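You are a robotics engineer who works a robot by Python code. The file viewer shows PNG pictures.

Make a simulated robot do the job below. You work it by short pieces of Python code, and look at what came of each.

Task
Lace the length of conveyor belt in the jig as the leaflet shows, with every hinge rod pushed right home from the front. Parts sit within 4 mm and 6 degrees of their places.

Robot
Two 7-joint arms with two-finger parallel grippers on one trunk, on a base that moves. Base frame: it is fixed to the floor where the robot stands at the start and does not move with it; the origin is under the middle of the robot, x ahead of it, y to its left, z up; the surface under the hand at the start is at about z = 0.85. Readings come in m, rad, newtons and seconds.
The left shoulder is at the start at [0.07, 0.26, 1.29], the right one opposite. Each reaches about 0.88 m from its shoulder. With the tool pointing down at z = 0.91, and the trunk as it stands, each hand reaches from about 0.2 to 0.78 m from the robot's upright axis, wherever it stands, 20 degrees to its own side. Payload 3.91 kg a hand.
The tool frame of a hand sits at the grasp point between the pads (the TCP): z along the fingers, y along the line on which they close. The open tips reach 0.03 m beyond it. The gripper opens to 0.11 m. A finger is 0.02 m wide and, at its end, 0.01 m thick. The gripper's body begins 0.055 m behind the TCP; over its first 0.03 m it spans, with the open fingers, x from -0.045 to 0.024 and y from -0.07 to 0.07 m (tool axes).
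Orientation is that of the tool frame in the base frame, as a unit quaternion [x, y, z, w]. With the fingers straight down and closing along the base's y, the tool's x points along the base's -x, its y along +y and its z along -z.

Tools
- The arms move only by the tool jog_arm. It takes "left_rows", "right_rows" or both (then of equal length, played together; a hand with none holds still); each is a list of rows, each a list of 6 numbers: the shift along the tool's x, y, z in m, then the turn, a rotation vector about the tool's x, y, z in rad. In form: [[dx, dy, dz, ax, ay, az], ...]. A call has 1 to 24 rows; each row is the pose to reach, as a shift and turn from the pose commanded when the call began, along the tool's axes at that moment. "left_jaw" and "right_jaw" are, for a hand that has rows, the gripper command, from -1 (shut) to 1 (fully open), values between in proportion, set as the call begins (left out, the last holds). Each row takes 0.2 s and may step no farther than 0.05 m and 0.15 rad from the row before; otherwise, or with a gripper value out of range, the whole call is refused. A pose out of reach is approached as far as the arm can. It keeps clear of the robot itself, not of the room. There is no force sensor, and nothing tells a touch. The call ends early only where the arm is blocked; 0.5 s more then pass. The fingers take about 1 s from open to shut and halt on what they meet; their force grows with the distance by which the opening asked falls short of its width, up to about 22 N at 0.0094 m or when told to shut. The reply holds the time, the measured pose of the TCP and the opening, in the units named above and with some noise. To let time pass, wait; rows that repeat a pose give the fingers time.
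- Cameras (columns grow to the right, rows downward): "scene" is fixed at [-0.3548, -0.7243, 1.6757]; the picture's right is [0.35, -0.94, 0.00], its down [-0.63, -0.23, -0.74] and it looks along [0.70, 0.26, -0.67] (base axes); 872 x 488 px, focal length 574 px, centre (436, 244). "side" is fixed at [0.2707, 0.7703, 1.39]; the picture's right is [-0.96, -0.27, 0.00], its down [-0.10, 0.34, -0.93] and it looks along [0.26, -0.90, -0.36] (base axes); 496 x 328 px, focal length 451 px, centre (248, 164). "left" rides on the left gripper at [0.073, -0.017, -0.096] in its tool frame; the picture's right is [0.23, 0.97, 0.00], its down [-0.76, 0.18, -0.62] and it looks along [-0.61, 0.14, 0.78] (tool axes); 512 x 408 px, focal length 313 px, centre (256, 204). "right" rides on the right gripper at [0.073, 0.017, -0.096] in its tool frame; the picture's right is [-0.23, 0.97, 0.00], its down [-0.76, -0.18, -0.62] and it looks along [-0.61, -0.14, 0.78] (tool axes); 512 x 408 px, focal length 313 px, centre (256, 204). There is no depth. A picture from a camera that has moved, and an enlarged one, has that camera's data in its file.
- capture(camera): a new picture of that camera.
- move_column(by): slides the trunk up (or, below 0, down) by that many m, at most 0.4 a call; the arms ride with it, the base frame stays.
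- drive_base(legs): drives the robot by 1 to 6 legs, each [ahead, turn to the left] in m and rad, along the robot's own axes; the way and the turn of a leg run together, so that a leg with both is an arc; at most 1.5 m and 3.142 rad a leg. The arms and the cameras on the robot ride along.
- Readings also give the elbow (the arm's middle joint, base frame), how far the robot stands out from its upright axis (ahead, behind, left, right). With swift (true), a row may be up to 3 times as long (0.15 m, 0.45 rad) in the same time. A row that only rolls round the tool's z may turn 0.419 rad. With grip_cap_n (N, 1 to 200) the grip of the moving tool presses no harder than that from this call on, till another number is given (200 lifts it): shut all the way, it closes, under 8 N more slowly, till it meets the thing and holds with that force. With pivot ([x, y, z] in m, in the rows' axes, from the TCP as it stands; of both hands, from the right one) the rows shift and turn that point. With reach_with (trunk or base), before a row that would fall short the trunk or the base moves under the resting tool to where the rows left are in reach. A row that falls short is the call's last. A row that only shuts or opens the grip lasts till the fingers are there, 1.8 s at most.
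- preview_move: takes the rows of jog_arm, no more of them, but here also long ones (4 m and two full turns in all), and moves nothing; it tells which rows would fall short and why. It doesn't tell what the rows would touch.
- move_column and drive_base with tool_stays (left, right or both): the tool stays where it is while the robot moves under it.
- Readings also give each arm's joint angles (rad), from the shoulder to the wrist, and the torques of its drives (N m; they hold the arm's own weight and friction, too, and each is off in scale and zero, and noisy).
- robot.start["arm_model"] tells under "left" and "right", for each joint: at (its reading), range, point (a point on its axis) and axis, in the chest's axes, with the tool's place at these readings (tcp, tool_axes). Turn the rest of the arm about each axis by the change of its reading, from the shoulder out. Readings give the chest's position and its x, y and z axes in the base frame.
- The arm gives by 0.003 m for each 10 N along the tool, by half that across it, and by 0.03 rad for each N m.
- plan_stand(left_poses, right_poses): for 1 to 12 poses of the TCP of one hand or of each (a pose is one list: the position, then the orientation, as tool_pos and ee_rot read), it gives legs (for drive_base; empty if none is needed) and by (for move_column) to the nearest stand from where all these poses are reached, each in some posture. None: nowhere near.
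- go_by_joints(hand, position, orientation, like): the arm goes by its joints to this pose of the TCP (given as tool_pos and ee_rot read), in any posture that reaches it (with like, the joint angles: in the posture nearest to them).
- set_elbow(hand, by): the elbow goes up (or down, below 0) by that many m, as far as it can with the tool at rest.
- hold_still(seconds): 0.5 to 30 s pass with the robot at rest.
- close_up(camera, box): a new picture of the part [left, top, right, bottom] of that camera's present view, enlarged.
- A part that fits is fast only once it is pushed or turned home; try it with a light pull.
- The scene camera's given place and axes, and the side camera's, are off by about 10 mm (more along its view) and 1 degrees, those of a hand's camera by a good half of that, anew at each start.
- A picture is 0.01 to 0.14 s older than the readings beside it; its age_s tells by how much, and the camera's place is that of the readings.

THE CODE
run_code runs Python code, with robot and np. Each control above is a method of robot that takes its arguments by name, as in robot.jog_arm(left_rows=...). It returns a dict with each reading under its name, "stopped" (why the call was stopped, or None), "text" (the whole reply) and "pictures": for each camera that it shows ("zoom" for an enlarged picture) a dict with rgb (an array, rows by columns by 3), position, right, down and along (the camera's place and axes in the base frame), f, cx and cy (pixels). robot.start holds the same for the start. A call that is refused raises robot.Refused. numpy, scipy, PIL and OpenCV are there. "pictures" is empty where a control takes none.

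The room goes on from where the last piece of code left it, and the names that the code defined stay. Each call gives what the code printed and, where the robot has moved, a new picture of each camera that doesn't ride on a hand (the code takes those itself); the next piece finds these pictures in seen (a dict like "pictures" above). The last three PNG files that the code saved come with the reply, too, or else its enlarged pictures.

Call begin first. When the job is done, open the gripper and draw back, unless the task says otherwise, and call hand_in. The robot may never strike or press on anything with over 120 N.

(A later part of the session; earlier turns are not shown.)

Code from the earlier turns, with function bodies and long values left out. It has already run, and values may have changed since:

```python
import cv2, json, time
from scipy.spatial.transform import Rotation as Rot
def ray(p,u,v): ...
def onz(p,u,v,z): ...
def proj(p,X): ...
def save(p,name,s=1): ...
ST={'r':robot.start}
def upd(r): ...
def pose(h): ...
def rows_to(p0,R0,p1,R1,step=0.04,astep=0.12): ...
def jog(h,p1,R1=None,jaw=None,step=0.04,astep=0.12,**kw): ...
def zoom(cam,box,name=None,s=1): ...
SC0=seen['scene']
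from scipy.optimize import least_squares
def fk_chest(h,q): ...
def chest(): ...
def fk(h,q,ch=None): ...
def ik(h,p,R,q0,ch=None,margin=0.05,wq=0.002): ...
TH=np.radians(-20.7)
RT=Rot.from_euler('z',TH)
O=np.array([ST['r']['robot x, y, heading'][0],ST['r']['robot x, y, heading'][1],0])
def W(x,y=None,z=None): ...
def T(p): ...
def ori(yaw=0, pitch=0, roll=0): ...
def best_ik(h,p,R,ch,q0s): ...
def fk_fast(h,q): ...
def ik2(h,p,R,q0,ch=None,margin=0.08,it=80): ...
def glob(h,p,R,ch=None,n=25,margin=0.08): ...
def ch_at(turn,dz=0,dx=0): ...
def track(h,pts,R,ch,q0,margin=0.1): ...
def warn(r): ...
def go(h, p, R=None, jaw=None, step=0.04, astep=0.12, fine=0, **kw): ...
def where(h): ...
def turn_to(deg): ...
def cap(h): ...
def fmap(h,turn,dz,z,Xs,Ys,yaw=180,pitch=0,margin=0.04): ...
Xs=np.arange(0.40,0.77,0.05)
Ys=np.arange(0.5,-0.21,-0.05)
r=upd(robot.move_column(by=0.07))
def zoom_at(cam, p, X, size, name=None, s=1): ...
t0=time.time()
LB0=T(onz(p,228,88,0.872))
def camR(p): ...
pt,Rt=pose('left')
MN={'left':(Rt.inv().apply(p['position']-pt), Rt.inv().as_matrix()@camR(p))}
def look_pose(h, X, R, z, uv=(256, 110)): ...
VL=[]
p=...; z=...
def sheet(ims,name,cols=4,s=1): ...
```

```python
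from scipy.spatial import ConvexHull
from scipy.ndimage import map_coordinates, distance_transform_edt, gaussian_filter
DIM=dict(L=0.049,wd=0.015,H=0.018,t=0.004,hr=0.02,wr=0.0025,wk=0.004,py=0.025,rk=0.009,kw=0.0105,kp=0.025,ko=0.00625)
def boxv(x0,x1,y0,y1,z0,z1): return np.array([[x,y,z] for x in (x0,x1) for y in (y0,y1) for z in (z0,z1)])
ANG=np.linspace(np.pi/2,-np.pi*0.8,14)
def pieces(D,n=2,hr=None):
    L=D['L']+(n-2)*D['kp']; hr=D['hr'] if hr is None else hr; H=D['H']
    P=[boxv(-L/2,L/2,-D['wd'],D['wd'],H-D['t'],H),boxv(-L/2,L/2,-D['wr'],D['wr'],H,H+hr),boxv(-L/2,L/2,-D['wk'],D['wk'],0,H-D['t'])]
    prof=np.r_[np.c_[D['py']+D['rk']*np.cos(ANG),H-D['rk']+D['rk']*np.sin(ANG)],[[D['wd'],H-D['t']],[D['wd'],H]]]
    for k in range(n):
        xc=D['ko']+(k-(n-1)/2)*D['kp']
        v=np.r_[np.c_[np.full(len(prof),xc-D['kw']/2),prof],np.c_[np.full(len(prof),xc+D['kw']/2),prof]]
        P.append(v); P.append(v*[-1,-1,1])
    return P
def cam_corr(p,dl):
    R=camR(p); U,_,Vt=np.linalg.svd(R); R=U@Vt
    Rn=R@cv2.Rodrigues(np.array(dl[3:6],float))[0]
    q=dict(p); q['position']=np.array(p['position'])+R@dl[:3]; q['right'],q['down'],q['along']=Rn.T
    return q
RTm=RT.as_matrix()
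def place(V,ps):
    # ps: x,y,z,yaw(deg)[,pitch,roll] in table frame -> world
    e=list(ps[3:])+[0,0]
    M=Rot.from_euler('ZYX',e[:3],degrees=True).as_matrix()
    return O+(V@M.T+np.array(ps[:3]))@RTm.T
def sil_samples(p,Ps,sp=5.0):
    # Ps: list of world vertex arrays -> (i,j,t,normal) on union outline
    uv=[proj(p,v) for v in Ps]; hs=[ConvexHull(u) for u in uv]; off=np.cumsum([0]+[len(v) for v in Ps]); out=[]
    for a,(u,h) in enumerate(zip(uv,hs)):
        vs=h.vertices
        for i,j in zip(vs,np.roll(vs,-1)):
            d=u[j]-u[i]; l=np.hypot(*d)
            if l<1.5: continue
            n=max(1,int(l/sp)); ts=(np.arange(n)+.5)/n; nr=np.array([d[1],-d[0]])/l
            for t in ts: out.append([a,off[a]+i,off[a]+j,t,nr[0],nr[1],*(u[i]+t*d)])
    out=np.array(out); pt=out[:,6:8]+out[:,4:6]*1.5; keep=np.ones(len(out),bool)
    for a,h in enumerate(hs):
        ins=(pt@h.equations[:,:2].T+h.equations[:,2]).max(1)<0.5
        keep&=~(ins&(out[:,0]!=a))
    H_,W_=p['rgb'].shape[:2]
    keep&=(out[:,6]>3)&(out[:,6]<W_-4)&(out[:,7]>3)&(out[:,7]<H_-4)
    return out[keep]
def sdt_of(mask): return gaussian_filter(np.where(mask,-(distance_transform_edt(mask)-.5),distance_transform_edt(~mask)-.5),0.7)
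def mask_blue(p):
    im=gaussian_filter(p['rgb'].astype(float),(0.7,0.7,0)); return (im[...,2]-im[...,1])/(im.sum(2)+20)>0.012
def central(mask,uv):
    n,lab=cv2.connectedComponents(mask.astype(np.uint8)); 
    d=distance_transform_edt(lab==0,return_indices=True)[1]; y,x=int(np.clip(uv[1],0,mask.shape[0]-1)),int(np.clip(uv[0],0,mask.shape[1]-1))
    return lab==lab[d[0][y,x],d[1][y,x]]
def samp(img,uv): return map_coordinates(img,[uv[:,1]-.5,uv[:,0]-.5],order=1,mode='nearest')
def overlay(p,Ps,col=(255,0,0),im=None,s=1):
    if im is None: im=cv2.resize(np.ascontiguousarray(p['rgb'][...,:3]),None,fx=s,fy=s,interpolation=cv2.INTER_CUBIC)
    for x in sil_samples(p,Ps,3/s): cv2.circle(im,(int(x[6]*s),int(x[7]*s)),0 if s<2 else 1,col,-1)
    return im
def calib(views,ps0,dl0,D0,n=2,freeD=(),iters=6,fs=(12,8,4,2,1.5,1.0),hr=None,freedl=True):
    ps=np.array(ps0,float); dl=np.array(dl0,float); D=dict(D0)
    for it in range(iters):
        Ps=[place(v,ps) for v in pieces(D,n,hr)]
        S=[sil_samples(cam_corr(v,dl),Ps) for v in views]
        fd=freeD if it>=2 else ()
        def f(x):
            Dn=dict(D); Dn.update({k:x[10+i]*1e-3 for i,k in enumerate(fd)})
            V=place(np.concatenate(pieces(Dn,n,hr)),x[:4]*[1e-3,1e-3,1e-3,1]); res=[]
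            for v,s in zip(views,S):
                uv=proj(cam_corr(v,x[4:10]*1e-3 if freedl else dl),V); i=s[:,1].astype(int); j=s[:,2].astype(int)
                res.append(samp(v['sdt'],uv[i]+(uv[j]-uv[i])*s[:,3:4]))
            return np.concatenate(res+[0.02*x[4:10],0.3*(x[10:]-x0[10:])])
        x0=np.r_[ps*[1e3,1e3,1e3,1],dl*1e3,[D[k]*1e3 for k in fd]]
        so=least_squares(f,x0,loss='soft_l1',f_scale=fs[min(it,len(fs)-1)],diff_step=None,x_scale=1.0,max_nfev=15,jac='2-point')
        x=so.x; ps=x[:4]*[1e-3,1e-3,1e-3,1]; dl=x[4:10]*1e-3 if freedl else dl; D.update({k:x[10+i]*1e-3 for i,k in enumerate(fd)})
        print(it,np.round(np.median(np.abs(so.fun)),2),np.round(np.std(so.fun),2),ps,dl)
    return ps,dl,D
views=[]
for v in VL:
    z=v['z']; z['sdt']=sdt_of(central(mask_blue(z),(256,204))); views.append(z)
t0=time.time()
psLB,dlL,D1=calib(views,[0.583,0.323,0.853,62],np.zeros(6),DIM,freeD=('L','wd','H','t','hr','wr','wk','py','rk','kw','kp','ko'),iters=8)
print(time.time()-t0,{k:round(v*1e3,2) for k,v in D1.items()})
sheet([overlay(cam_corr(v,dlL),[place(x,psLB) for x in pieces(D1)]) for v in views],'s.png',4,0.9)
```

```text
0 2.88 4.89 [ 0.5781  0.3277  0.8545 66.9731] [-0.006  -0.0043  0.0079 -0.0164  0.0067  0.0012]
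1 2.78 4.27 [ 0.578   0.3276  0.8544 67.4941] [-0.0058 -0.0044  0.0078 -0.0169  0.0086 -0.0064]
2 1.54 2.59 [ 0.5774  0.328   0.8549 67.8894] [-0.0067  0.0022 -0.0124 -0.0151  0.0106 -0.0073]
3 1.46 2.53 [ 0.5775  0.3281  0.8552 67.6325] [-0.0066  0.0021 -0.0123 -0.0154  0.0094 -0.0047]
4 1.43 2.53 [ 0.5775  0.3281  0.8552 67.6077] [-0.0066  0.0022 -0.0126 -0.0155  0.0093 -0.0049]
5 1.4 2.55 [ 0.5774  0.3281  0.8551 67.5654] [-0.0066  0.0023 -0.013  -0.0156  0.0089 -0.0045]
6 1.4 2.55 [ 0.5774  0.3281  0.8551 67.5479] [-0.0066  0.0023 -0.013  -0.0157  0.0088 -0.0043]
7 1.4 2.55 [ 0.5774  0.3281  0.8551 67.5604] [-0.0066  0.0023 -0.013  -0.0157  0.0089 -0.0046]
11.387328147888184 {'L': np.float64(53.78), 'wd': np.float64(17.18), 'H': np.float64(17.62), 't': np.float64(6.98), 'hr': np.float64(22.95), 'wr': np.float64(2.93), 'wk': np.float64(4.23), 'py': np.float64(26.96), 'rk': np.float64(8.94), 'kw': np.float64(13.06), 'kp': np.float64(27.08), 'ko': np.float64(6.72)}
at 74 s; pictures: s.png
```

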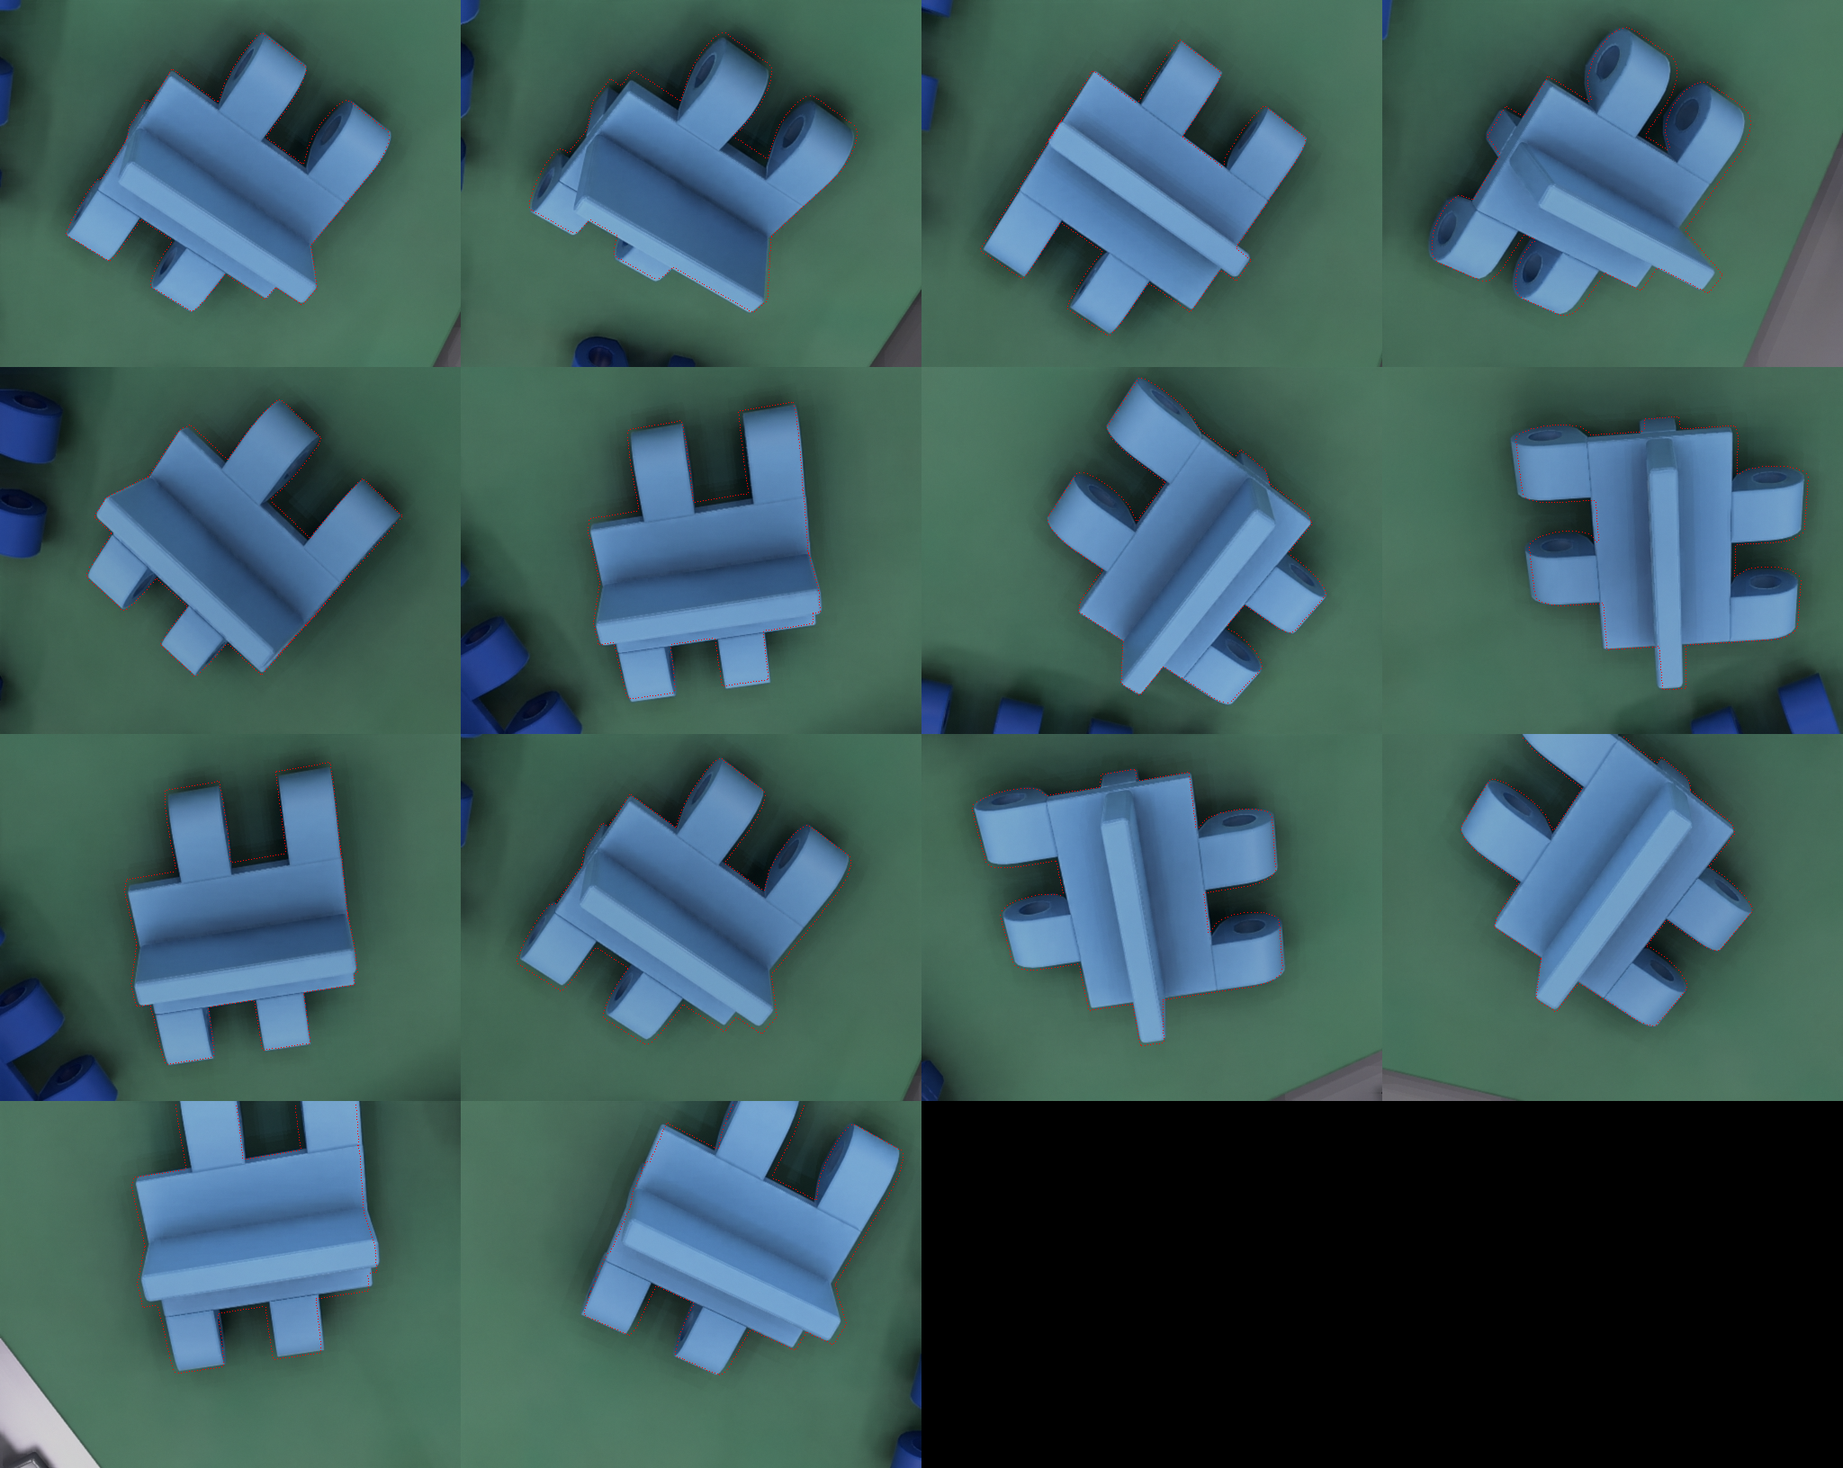

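```python
for v in VL:
    pt,Rt=v['pose']; p=v['z']
    print(Rt.inv().apply(p['position']-pt), (Rot.from_matrix(MN['left'][1]).inv()*Rt.inv()*Rot.from_matrix(camR(p))).as_rotvec(), v['full']['position']-p['position'], p['f'],p['cx'],p['cy'],p['age_s'])
def edge_search(p,S,rad=6,sig=0.8):
    key='_g%.1f'%sig
    if key not in p: p[key]=np.sqrt(gaussian_filter(p['rgb'][...,:3].astype(float),(sig,sig,0))+4)
    im=p[key]; ts=np.arange(-rad,rad+.01,0.5); tg=np.c_[-S[:,5],S[:,4]]; g=0
    prof=0
    for k in (-1.5,0,1.5):
        pts=S[:,None,6:8]+k*tg[:,None,:]+ts[None,:,None]*S[:,None,4:6]
        prof=prof+np.stack([map_coordinates(im[...,c],[pts[...,1]-.5,pts[...,0]-.5],order=1,mode='nearest') for c in range(3)],-1)/3
    g=np.linalg.norm(prof[:,2:]-prof[:,:-2],axis=2); tt=ts[1:-1]
    k=np.argmax(g*np.exp(-.5*(tt/rad/1.2)**2),1); ok=(k>0)&(k<g.shape[1]-1); k=np.clip(k,1,g.shape[1]-2); i=np.arange(len(S))
    a,b,c=g[i,k-1],g[i,k],g[i,k+1]; d=tt[k]+0.5*np.clip(0.5*(a-c)/np.minimum(a-2*b+c,-1e-6),-1,1)
    return S[:,6:8]+d[:,None]*S[:,4:6], b*ok
def calib2(views,ps0,dl0,D0,n=2,freeD=(),rads=(8,6,4,3,3),hr=None,sv=0.0004):
    ps=np.array(ps0,float); dl=np.array(dl0,float); D=dict(D0); nv=len(views); sh=np.zeros((nv,3)); fd=freeD
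    def camv(v,dl,s):
        q=cam_corr(v,dl); q['position']=q['position']+s; return q
    for rad in rads:
        Ps=[place(v,ps) for v in pieces(D,n,hr)]; S=[];E=[]
        for v,s_ in zip(views,sh):
            s=sil_samples(camv(v,dl,s_),Ps); e,b=edge_search(v,s,rad); S.append(s[b>0.25]); E.append(e[b>0.25])
        def f(x):
            Dn=dict(D); Dn.update({k:x[10+3*nv+i]*1e-3 for i,k in enumerate(fd)})
            V=place(np.concatenate(pieces(Dn,n,hr)),x[:4]*[1e-3,1e-3,1e-3,1]); res=[]
            for v,s,e,s_ in zip(views,S,E,x[10:10+3*nv].reshape(-1,3)):
                uv=proj(camv(v,x[4:10]*1e-3,s_*1e-3),V); i=s[:,1].astype(int); j=s[:,2].astype(int)
                r=((uv[i]+(uv[j]-uv[i])*s[:,3:4]-e)*s[:,4:6]).sum(1); res.append(np.sign(r)*np.sqrt(np.log1p((r/0.8)**2)))
            return np.concatenate(res+[0.2*x[4:10],2*x[10:10+3*nv]*1e-3/sv,0.3*(x[10+3*nv:]-x0[10+3*nv:])])
        x0=np.r_[ps*[1e3,1e3,1e3,1],dl*1e3,sh.ravel()*1e3,[D[k]*1e3 for k in fd]]
        so=least_squares(f,x0,max_nfev=8)
        x=so.x; ps=x[:4]*[1e-3,1e-3,1e-3,1]; dl=x[4:10]*1e-3; sh=x[10:10+3*nv].reshape(-1,3)*1e-3; D.update({k:x[10+3*nv+i]*1e-3 for i,k in enumerate(fd)})
        print(rad,np.round(np.median(np.abs(so.fun)),2),ps,dl)
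    return ps,dl,D,sh
ALLD=('L','wd','H','t','hr','wr','wk','py','rk','kw','kp','ko')
psLB,dlL,D2,sh=calib2(views,psLB,dlL,D1,freeD=ALLD)
print({k:round(float(v)*1e3,2) for k,v in D2.items()}); print(sh*1e3)
```

```text
[ 0.0723 -0.0164 -0.0974] [ 0.0009 -0.0012 -0.0002] [0. 0. 0.] 970.6 260.7 497.2 0.025
[ 0.0721 -0.0174 -0.0955] [ 0.     -0.0005 -0.0004] [0. 0. 0.] 1139.5 259.6 564.6 0.041
[ 0.0725 -0.0177 -0.0949] [-0.0003  0.002  -0.0008] [0. 0. 0.] 1081.5 266.4 522.1 0.022
[ 0.0731 -0.0178 -0.0955] [-0.0006  0.0001 -0.0002] [0. 0. 0.] 1127.8 248.8 548.3 0.021
[ 0.0729 -0.0173 -0.0959] [-0.0003  0.0007 -0.0014] [0. 0. 0.] 1119.5 268.5 547.6 0.035
[ 0.071  -0.0156 -0.097 ] [-0.0006  0.      0.0016] [0. 0. 0.] 1013.6 256.0 526.4 0.016
[ 0.0709 -0.0171 -0.0972] [ 0.0014 -0.0001 -0.0007] [0. 0. 0.] 1029.2 264.2 523.2 0.03
[ 0.0719 -0.0178 -0.0964] [ 0.0028  0.0013 -0.0004] [0. 0. 0.] 1021.0 256.0 525.5 0.029
[ 0.0731 -0.0174 -0.0956] [-0.0002 -0.0011  0.0003] [0. 0. 0.] 1302.0 258.1 599.4 0.043
[ 0.0726 -0.0178 -0.0949] [ 0.0018 -0.0008  0.0009] [0. 0. 0.] 1368.8 262.6 608.8 0.024
[ 0.0722 -0.0175 -0.0956] [ 0.0018  0.0023 -0.0002] [0. 0. 0.] 1026.6 252.7 515.8 0.022
[ 0.0736 -0.0163 -0.0965] [-0.004  -0.0021 -0.0005] [0. 0. 0.] 1020.1 260.9 515.4 0.02
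[ 0.0738 -0.0157 -0.0967] [-0.0006 -0.0004  0.001 ] [0. 0. 0.] 1021.0 262.5 519.0 0.018
[ 0.0729 -0.0184 -0.0958] [-0.0005  0.002   0.0019] [0. 0. 0.] 1026.6 262.6 515.8 0.017
8 0.28 [ 0.5781  0.3276  0.8567 67.7699] [-0.0049 -0.0008  0.0051 -0.0064  0.005  -0.0087]
6 0.26 [ 0.578   0.3277  0.8568 67.7796] [-0.0048 -0.0009  0.0053 -0.0065  0.0046 -0.0089]
4 0.26 [ 0.578   0.3276  0.8568 67.7863] [-0.0047 -0.0008  0.0053 -0.0063  0.0046 -0.009 ]
3 0.25 [ 0.578   0.3276  0.8568 67.799 ] [-0.0048 -0.0008  0.0053 -0.0063  0.0047 -0.0091]
3 0.25 [ 0.578   0.3276  0.8568 67.7967] [-0.0048 -0.0008  0.0053 -0.0063  0.0047 -0.0091]
{'L': 49.66, 'wd': 15.8, 'H': 15.52, 't': 4.61, 'hr': 21.2, 'wr': 2.76, 'wk': 3.88, 'py': 25.23, 'rk': 8.0, 'kw': 11.73, 'kp': 25.21, 'ko': 6.31}
[[ 0.1414  0.3091 -0.1755]
 [ 0.7709 -0.4624 -0.4169]
 [-0.1362  0.6561  0.5191]
 [-0.0085 -0.9685  1.0014]
 [ 0.0048  0.0158  0.1717]
 [ 1.0698 -0.2373 -0.3796]
 [ 0.1753 -0.0853 -0.7534]
 [-0.652   0.5946 -0.3783]
 [ 0.1721  0.1814 -0.4262]
 [-1.2787 -0.0366  0.4949]
 [-0.3233  0.26    0.1426]
 [ 0.0367  0.1429 -0.1073]
 [-0.4351 -0.9668  0.3602]
 [ 0.4642  0.5976 -0.0524]]
at 74 s; pictures: none, as the robot has not moved
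```

```python
def camtool(h,p):
    R=Rot.from_matrix(camR(p)@MN[h][1].T); return np.array(p['position'])-R.apply(MN[h][0]),R
MN['left']=(np.array([0.0727,-0.017,-0.096]),MN['left'][1])
go('left',[0.58,0.33,1.0],ori(270))
for tgt in ([0.58,0.30,1.0],[0.60,0.33,0.99],[0.60,0.33,0.97]):
    r=go('left',tgt,ori(180)); print('move',r['clock'],T(pose('left')[0]),r['left_ee_rot'])
    for k in range(3):
        c=robot.capture(camera='left'); print('  cam ',T(camtool('left',c['pictures']['left'])[0]))
        r=upd(robot.hold_still(seconds=0.6)); print('  hold',T(pose('left')[0]),r['left_ee_rot'],r['clock'],r['chest position'])
print(c.keys())
```

```text
move 80.2 [0.5797 0.3003 1.0017] [0.983, -0.181, -0.001, -0.002]
  cam  [0.579  0.3019 1.0006]
  hold [0.5797 0.3005 1.0018] [0.984, -0.179, -0.001, -0.002] 80.8 [-0.0226, -0.2704, 1.3753]
  cam  [0.5797 0.3022 1.0011]
  hold [0.5797 0.3005 1.0018] [0.984, -0.179, -0.001, -0.002] 81.4 [-0.0226, -0.2704, 1.3753]
  cam  [0.5797 0.3023 1.0011]
  hold [0.5797 0.3005 1.0018] [0.984, -0.179, -0.001, -0.002] 82.0 [-0.0226, -0.2704, 1.3753]
move 82.7 [0.5989 0.3334 0.987 ] [0.984, -0.179, 0.001, 0.003]
  cam  [0.599  0.332  0.9868]
  hold [0.599  0.333  0.9872] [0.984, -0.179, 0.002, 0.002] 83.3 [-0.0226, -0.2708, 1.3771]
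  cam  [0.5998 0.3324 0.9865]
  hold [0.6003 0.3322 0.9889] [0.984, -0.179, 0.002, 0.002] 83.9 [-0.0236, -0.2696, 1.3753]
  cam  [0.5996 0.3321 0.9867]
  hold [0.6003 0.332  0.9889] [0.984, -0.179, 0.002, 0.002] 84.5 [-0.0237, -0.2698, 1.3753]
move 85.3 [0.5996 0.3283 0.9693] [0.984, -0.178, 0.0, -0.003]
  cam  [0.5989 0.3279 0.9701]
  hold [0.5994 0.3285 0.9695] [0.984, -0.178, 0.0, -0.003] 86.0 [-0.024, -0.2698, 1.3753]
  cam  [0.5989 0.3281 0.9703]
  hold [0.5994 0.3285 0.9695] [0.984, -0.178, 0.0, -0.003] 86.6 [-0.0239, -0.2698, 1.3753]
  cam  [0.599  0.3281 0.9702]
  hold [0.5994 0.3285 0.9694] [0.984, -0.178, 0.0, -0.003] 87.2 [-0.0238, -0.2699, 1.3753]
dict_keys(['stopped', 'text', 'taken', 'pictures'])
at 87 s; pictures: scene, side
```

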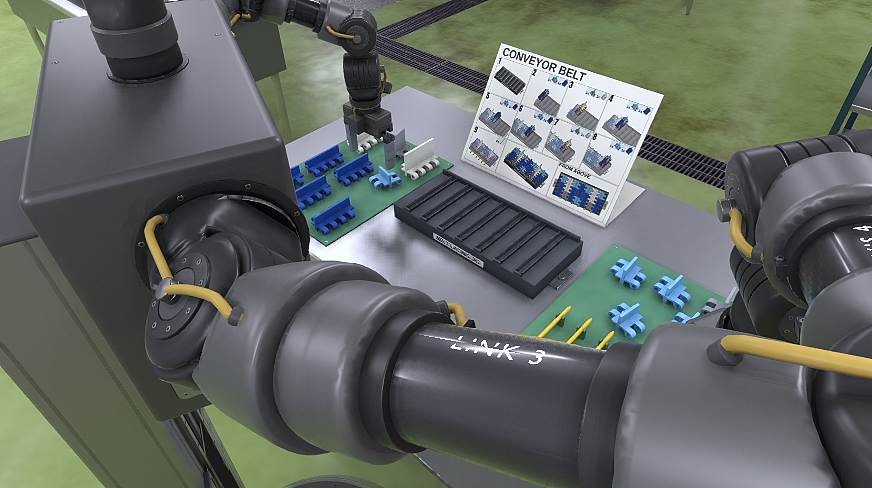

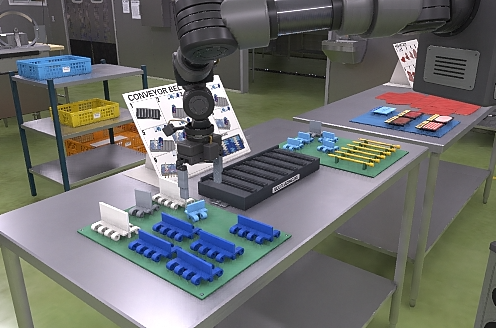

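```python
p=cap('left'); save(p,'l.png',2)
z=zoom('scene',[300,110,460,230],'z.png',1.5)
print(ST['r']['text'])
```

```text
clock: 87.2
left_tool_pos: [0.6552, -0.1737, 0.9694]
left_ee_rot: [0.984, -0.178, 0.0, -0.003]
left_grip_width: 0.1102
left_joint angles: [1.33, 1.276, -1.782, 1.648, -1.14, -0.103, -0.777]
left_joint torques: [12.82, 2.97, 6.89, 0.02, 0.04, -0.03, 0.18]
left_elbow: [0.5587, 0.014, 1.3382]
right_tool_pos: [-0.0016, -0.8578, 1.1903]
right_ee_rot: [0.914, -0.406, -0.001, -0.001]
right_grip_width: 0.1101
right_joint angles: [2.217, 0.972, -2.206, 2.101, -1.323, 0.26, -0.485]
right_joint torques: [16.33, -8.91, 10.11, -2.04, 0.07, 0.04, 0.08]
right_elbow: [-0.2371, -0.8503, 1.5001]
trunk travel left (down, up): [-0.886, 0.054]
robot x, y, heading: [-0.0244, -0.2692, -0.794]
stands out: [0.536, 0.284, 0.68, 0.638]
chest position: [-0.0238, -0.2699, 1.3753]
chest axes: [[0.6984, -0.7157, -0.0001], [0.7157, 0.6984, -0.0001], [0.0001, 0.0, 1.0]]
at 87 s; pictures: l.png, z.png
```

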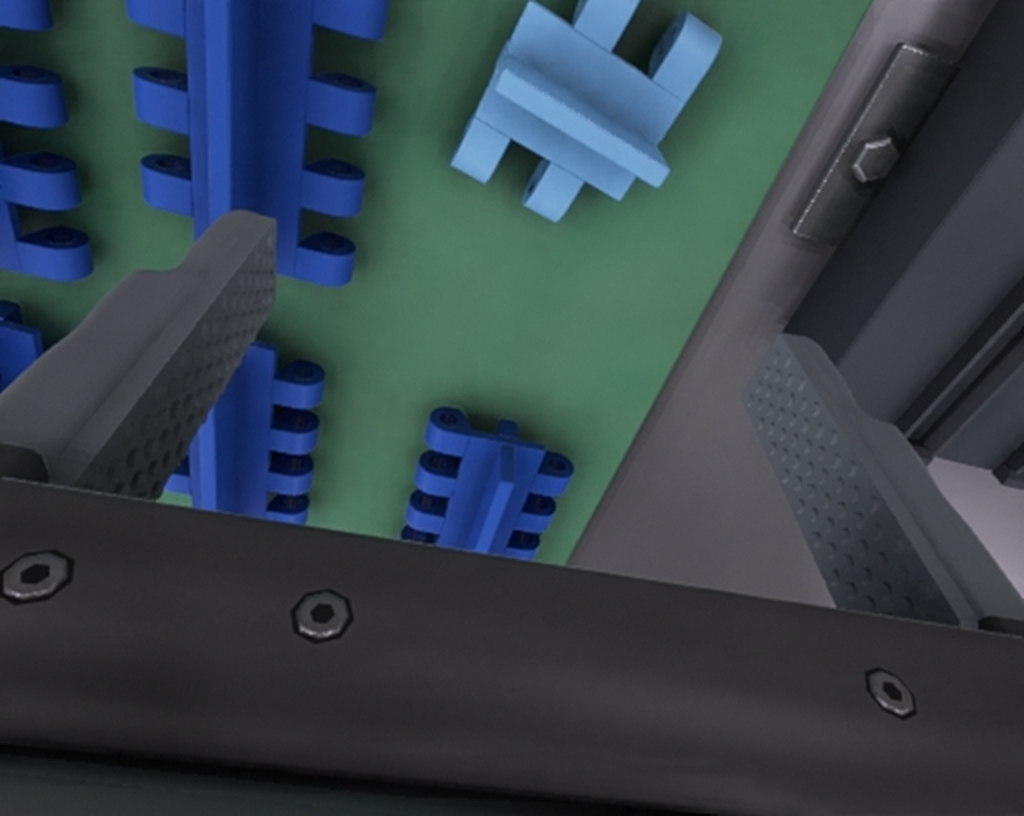

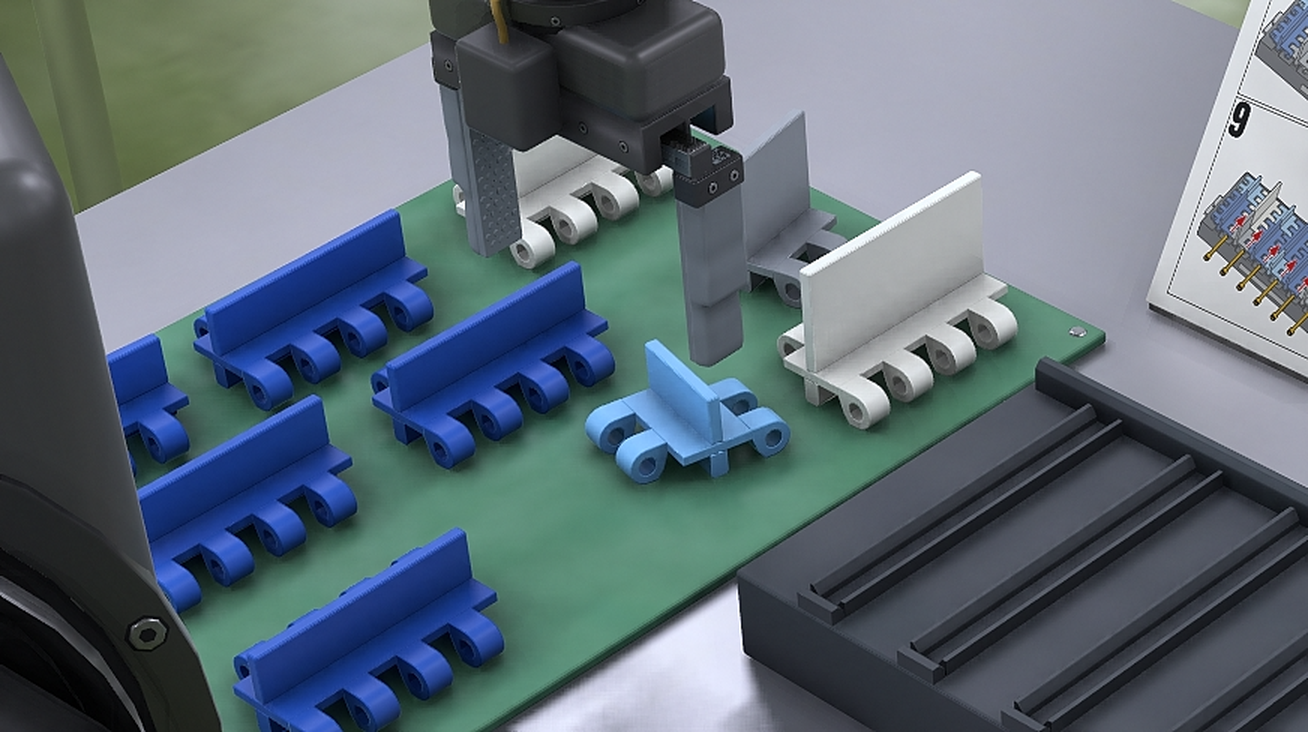

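```python
DL={'left':dlL.copy(),'right':np.zeros(6)}
CMD={}
def resync(h=None):
    for k in ([h] if h else ['left','right']): CMD[k]=pose(k)
resync()
def fuse(h,g):
    p,R=CMD[h]; pm,Rm=pose(h); CMD[h]=(p+g*(pm-p),R*Rot.from_rotvec(g*(R.inv()*Rm).as_rotvec()))
def go(h,p,R=None,jaw=None,step=0.04,astep=0.12,g=0.3,hold=0,**kw):
    p1=W(p); p0,R0=CMD[h]
    if R is None: R=R0
    rows=rows_to(p0,R0,p1,R,step,astep)
    if len(rows)+hold>24:
        k=20/len(rows); Rm=R0*Rot.from_rotvec((R0.inv()*R).as_rotvec()*k)
        r=go(h,T(p0+(p1-p0)*k),Rm,jaw,step,astep,g,**kw)
        if r.get('bad'): return r
        return go(h,p,R,jaw,step,astep,g,hold,**kw)
    a={h+'_rows':rows+[rows[-1]]*hold}
    if jaw is not None: a[h+'_jaw']=float(jaw)
    a.update(kw)
    r=upd(robot.jog_arm(**a)); warn(r)
    bad=bool(r['stopped']) or 'out of reach' in r['text']
    if r['stopped']: print('STOPPED',r['stopped'])
    CMD[h]=(p1,R)
    err=np.linalg.norm(pose(h)[0]-p1)
    if bad: resync(h)
    elif err>0.004: print('note: off by',T(pose(h)[0])-T(p1))
    if not bad and g>0: fuse(h,g)
    r['bad']=bad
    return r
def cmdT(h): return T(CMD[h][0])
def rel(h,d,**kw):
    kw.setdefault('g',0); return go(h,cmdT(h)+np.array(d,float),**kw)
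def turn_to(deg):
    hd=ST['r']['robot x, y, heading'][2]
    r=upd(robot.drive_base(legs=[[0,TH+np.radians(deg)-hd]])); warn(r)
    if r['stopped']: print('STOPPED',r['stopped'])
    upd(robot.hold_still(seconds=0.5)); resync()
    print('base',r['robot x, y, heading'],np.degrees(r['robot x, y, heading'][2]-TH))
def avgcam(h,p):
    # average the camera's reported place with the one from the tool reading, then apply the mount correction
    pt,Rt=pose(h); Rc=Rot.from_matrix(camR(p)); R2=Rt*Rot.from_matrix(MN[h][1])
    R=(Rc*Rot.from_rotvec(0.4*(Rc.inv()*R2).as_rotvec())).as_matrix()
    q=dict(p); q['position']=0.5*(np.array(p['position'])+pt+Rt.apply(MN[h][0])); q['right'],q['down'],q['along']=R.T
    return q
# nominal mount from all views
MN['left']=(np.mean([v['pose'][1].inv().apply(v['z']['position']-v['pose'][0]) for v in VL],0), Rot.from_matrix([v['pose'][1].inv().as_matrix()@camR(v['z']) for v in VL]).mean().as_matrix())
print(MN['left'])
def snap(h,box=None,settle=True):
    if settle: upd(robot.hold_still(seconds=0.5))
    p=cap(h) if box is None else zoom(h,box)
    raw=avgcam(h,p); q=cam_corr(raw,DL[h]); q['raw']=raw; q['h']=h
    return q
VJ=[]
for (x,y,z,yaw) in [(0.68,0.17,1.0,180),(0.68,0.07,1.0,180),(0.67,-0.03,1.0,180),(0.655,-0.11,1.0,180),(0.60,-0.11,0.98,180),(0.60,0.02,0.98,180),(0.60,0.16,0.98,180),(0.64,0.14,1.0,260),(0.63,-0.06,1.0,260),(0.62,-0.07,1.0,100),(0.63,0.10,1.0,100)]:
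    go('left',[x,y,z],ori(yaw)); VJ.append(snap('left',[100,0,420,255]))
sheet(VJ,'s.png',4,0.9)
```

```text
(array([ 0.0725, -0.0172, -0.0961]), array([[ 0.227 , -0.7617, -0.6068],
       [ 0.9739,  0.1776,  0.1414],
       [ 0.0001, -0.6231,  0.7821]]))
at 113 s; pictures: scene, side, s.png
```

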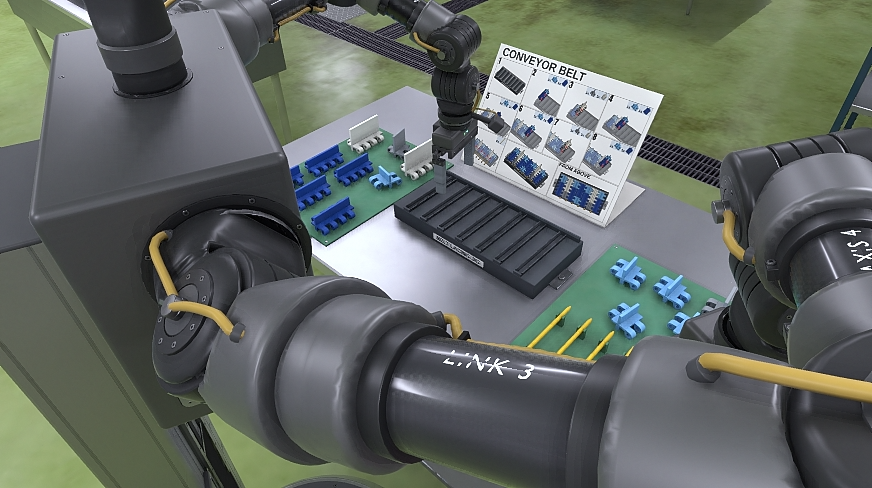

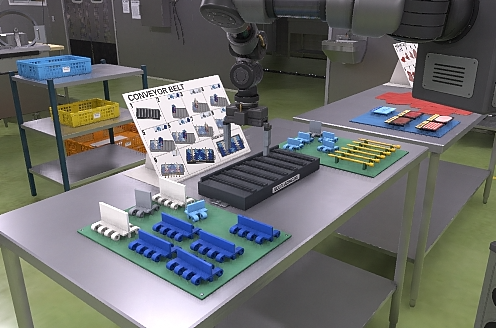

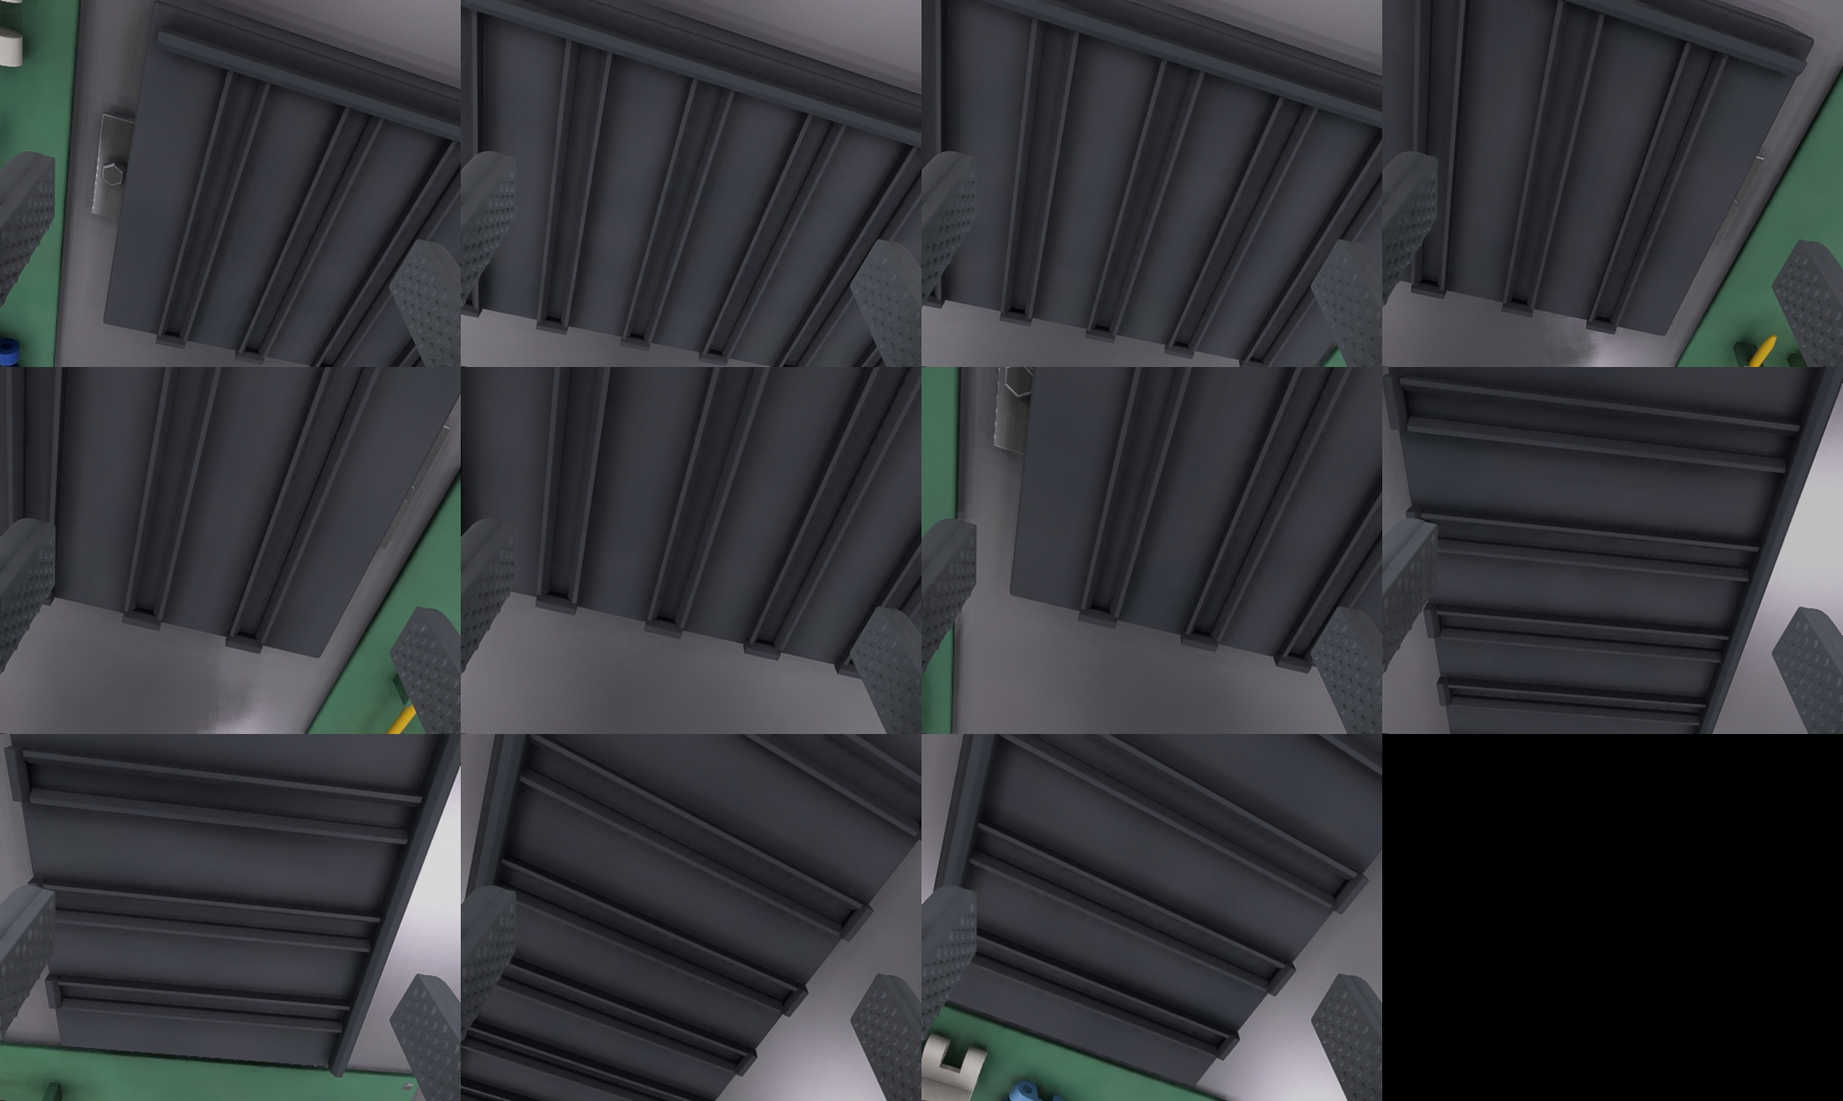

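```python
def ortho(p,x0,x1,y0,y1,z,res=0.00025):
    xs=np.arange(x1,x0,-res)-res/2; ys=np.arange(y1,y0,-res)-res/2
    X,Y=np.meshgrid(xs,ys,indexing='ij'); uv=proj(p,O+np.c_[X.ravel(),Y.ravel(),np.full(X.size,z)]@RTm.T).astype(np.float32)-0.5
    u=uv[:,0].reshape(X.shape); v=uv[:,1].reshape(X.shape); H_,W_=p['rgb'].shape[:2]
    im=cv2.remap(np.ascontiguousarray(p['rgb'][...,:3]),u,v,cv2.INTER_CUBIC)
    ok=(u>0)&(u<W_-1)&(v>0)&(v<H_-1)
    return im,ok,u,v
def bright(im,g=2.2,o=10): return np.clip((im.astype(float)-o)*g,0,255).astype(np.uint8)
def fingmask(u,v): return ((u<70)&(v>160))|((u>425)&(v>255))
for z in np.arange(0.884,0.906,0.002):
    acc=0;n=0
    for p in VJ:
        im,ok,u,v=ortho(p,0.58,0.70,-0.14,0.2,z,0.0005); g=im.astype(float).mean(2); g=gaussian_filter(g,0.8)-gaussian_filter(g,4); ok&=~fingmask(u,v)
        ok=cv2.erode(ok.astype(np.uint8),np.ones((15,15)))>0
        acc=acc+g*ok; n=n+ok
    print(round(z,3),np.mean((acc/np.maximum(n,1))[n>2]**2).round(2),end=' | ')
def mosaic(Vs,x0,x1,y0,y1,z,res,fm=True):
    A=[]
    for p in Vs:
        im,ok,u,v=ortho(p,x0,x1,y0,y1,z,res)
        if fm: ok&=~fingmask(u,v)
        A.append(np.where(ok[...,None],im,np.nan))
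    return np.nan_to_num(np.nanmedian(A,0))
def grid(im,x1,y1,res,step=0.01,col=(255,255,0)):
    im=np.ascontiguousarray(im).copy()
    for k in range(int(np.ceil((x1-im.shape[0]*res)/step)),int(x1/step+1e-6)+1):
        r=int(round((x1-k*step)/res)); cv2.line(im,(0,r),(10,r),col,1); cv2.putText(im,'%.3f'%(k*step),(12,r+4),0,0.38,col,1)
    for k in range(int(np.ceil((y1-im.shape[1]*res)/step)),int(y1/step+1e-6)+1):
        c=int(round((y1-k*step)/res)); cv2.line(im,(c,0),(c,10),col,1)
        if k%2==0: cv2.putText(im,'%.2f'%(k*step),(c-14,22),0,0.38,col,1)
    return im
import warnings; warnings.filterwarnings('ignore')
M=mosaic(VJ,0.54,0.76,-0.18,0.24,0.896,0.00025)
save(grid(bright(M,3),0.76,0.24,0.00025),'m.png')
```

```text
0.884 4.89 | 0.886 5.25 | 0.888 4.92 | 0.89 5.19 | 0.892 6.31 | 0.894 6.19 | 0.896 9.21 | 0.898 9.87 | 0.9 6.56 | 0.902 4.8 | 0.904 4.87 | 0.906 5.38 |
at 113 s; pictures: m.png
```

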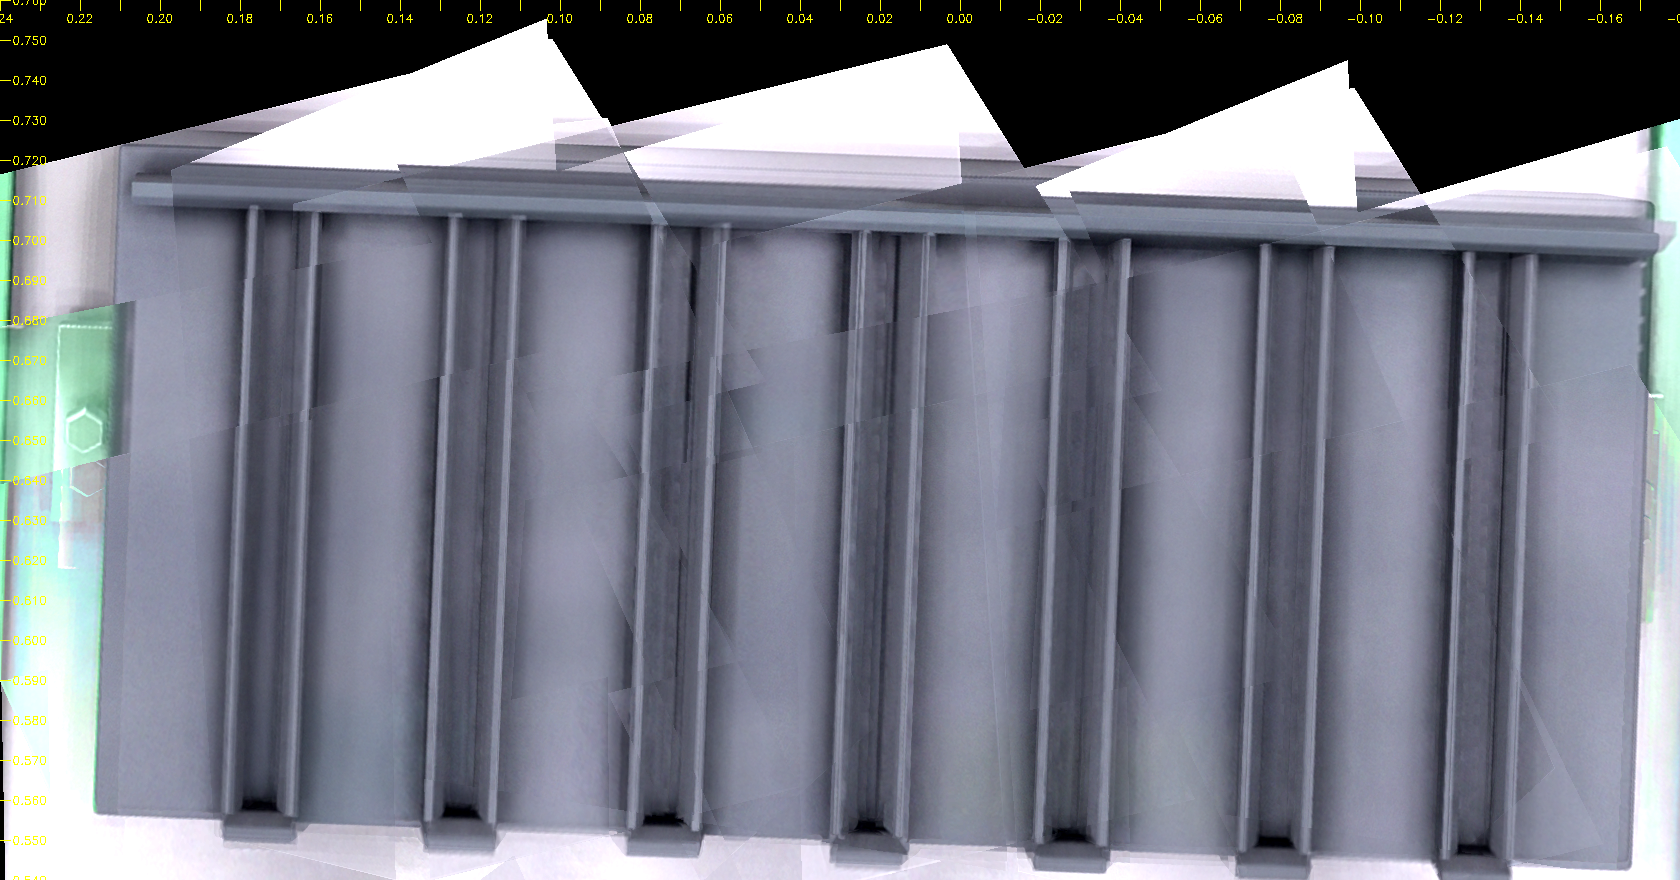

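```python
def zbox(h,X,size):
    pt,Rt=pose(h); R=Rt.as_matrix()@MN[h][1]
    p=dict(position=pt+Rt.apply(MN[h][0]),right=R[:,0],down=R[:,1],along=R[:,2],f=312.8,cx=256,cy=204); p=cam_corr(p,DL[h])
    uv=proj(p,W(X))[0]; d=(W(X)-p['position'])@p['along']; hw=min(max(size*312.8/d,43),256); hh=hw*408/512
    u=np.clip(uv[0],hw,512-hw); v=np.clip(uv[1],hh,408-hh)
    return [round(u-hw),round(v-hh),round(u+hw),round(v+hh)]
def snap_at(h,X,size,settle=True):
    if settle: upd(robot.hold_still(seconds=0.5))
    return snap(h,zbox(h,X,size),False)
VD=[]
go('left',[0.57,0.11,0.96],ori(90)); VD.append(snap_at('left',[0.556,0.124,0.894],0.022))
go('left',[0.57,0.175,0.96],ori(90)); VD.append(snap_at('left',[0.556,0.124,0.894],0.022)); VD.append(snap_at('left',[0.556,0.174,0.894],0.022))
go('left',[0.70,0.17,0.97],ori(270)); VD.append(snap_at('left',[0.712,0.19,0.896],0.028))
go('left',[0.62,0.15,0.96],ori(180)); VD.append(snap_at('left',[0.556,0.174,0.894],0.022))
go('left',[0.66,0.17,0.97],ori(300)); VD.append(snap_at('left',[0.712,0.19,0.896],0.028))
sheet([bright(v['rgb'],3) for v in VD],'s.png',3,1.2)
```

```text
note: off by [-0.0021  0.0018  0.0034]
at 131 s; pictures: scene, side, s.png
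```

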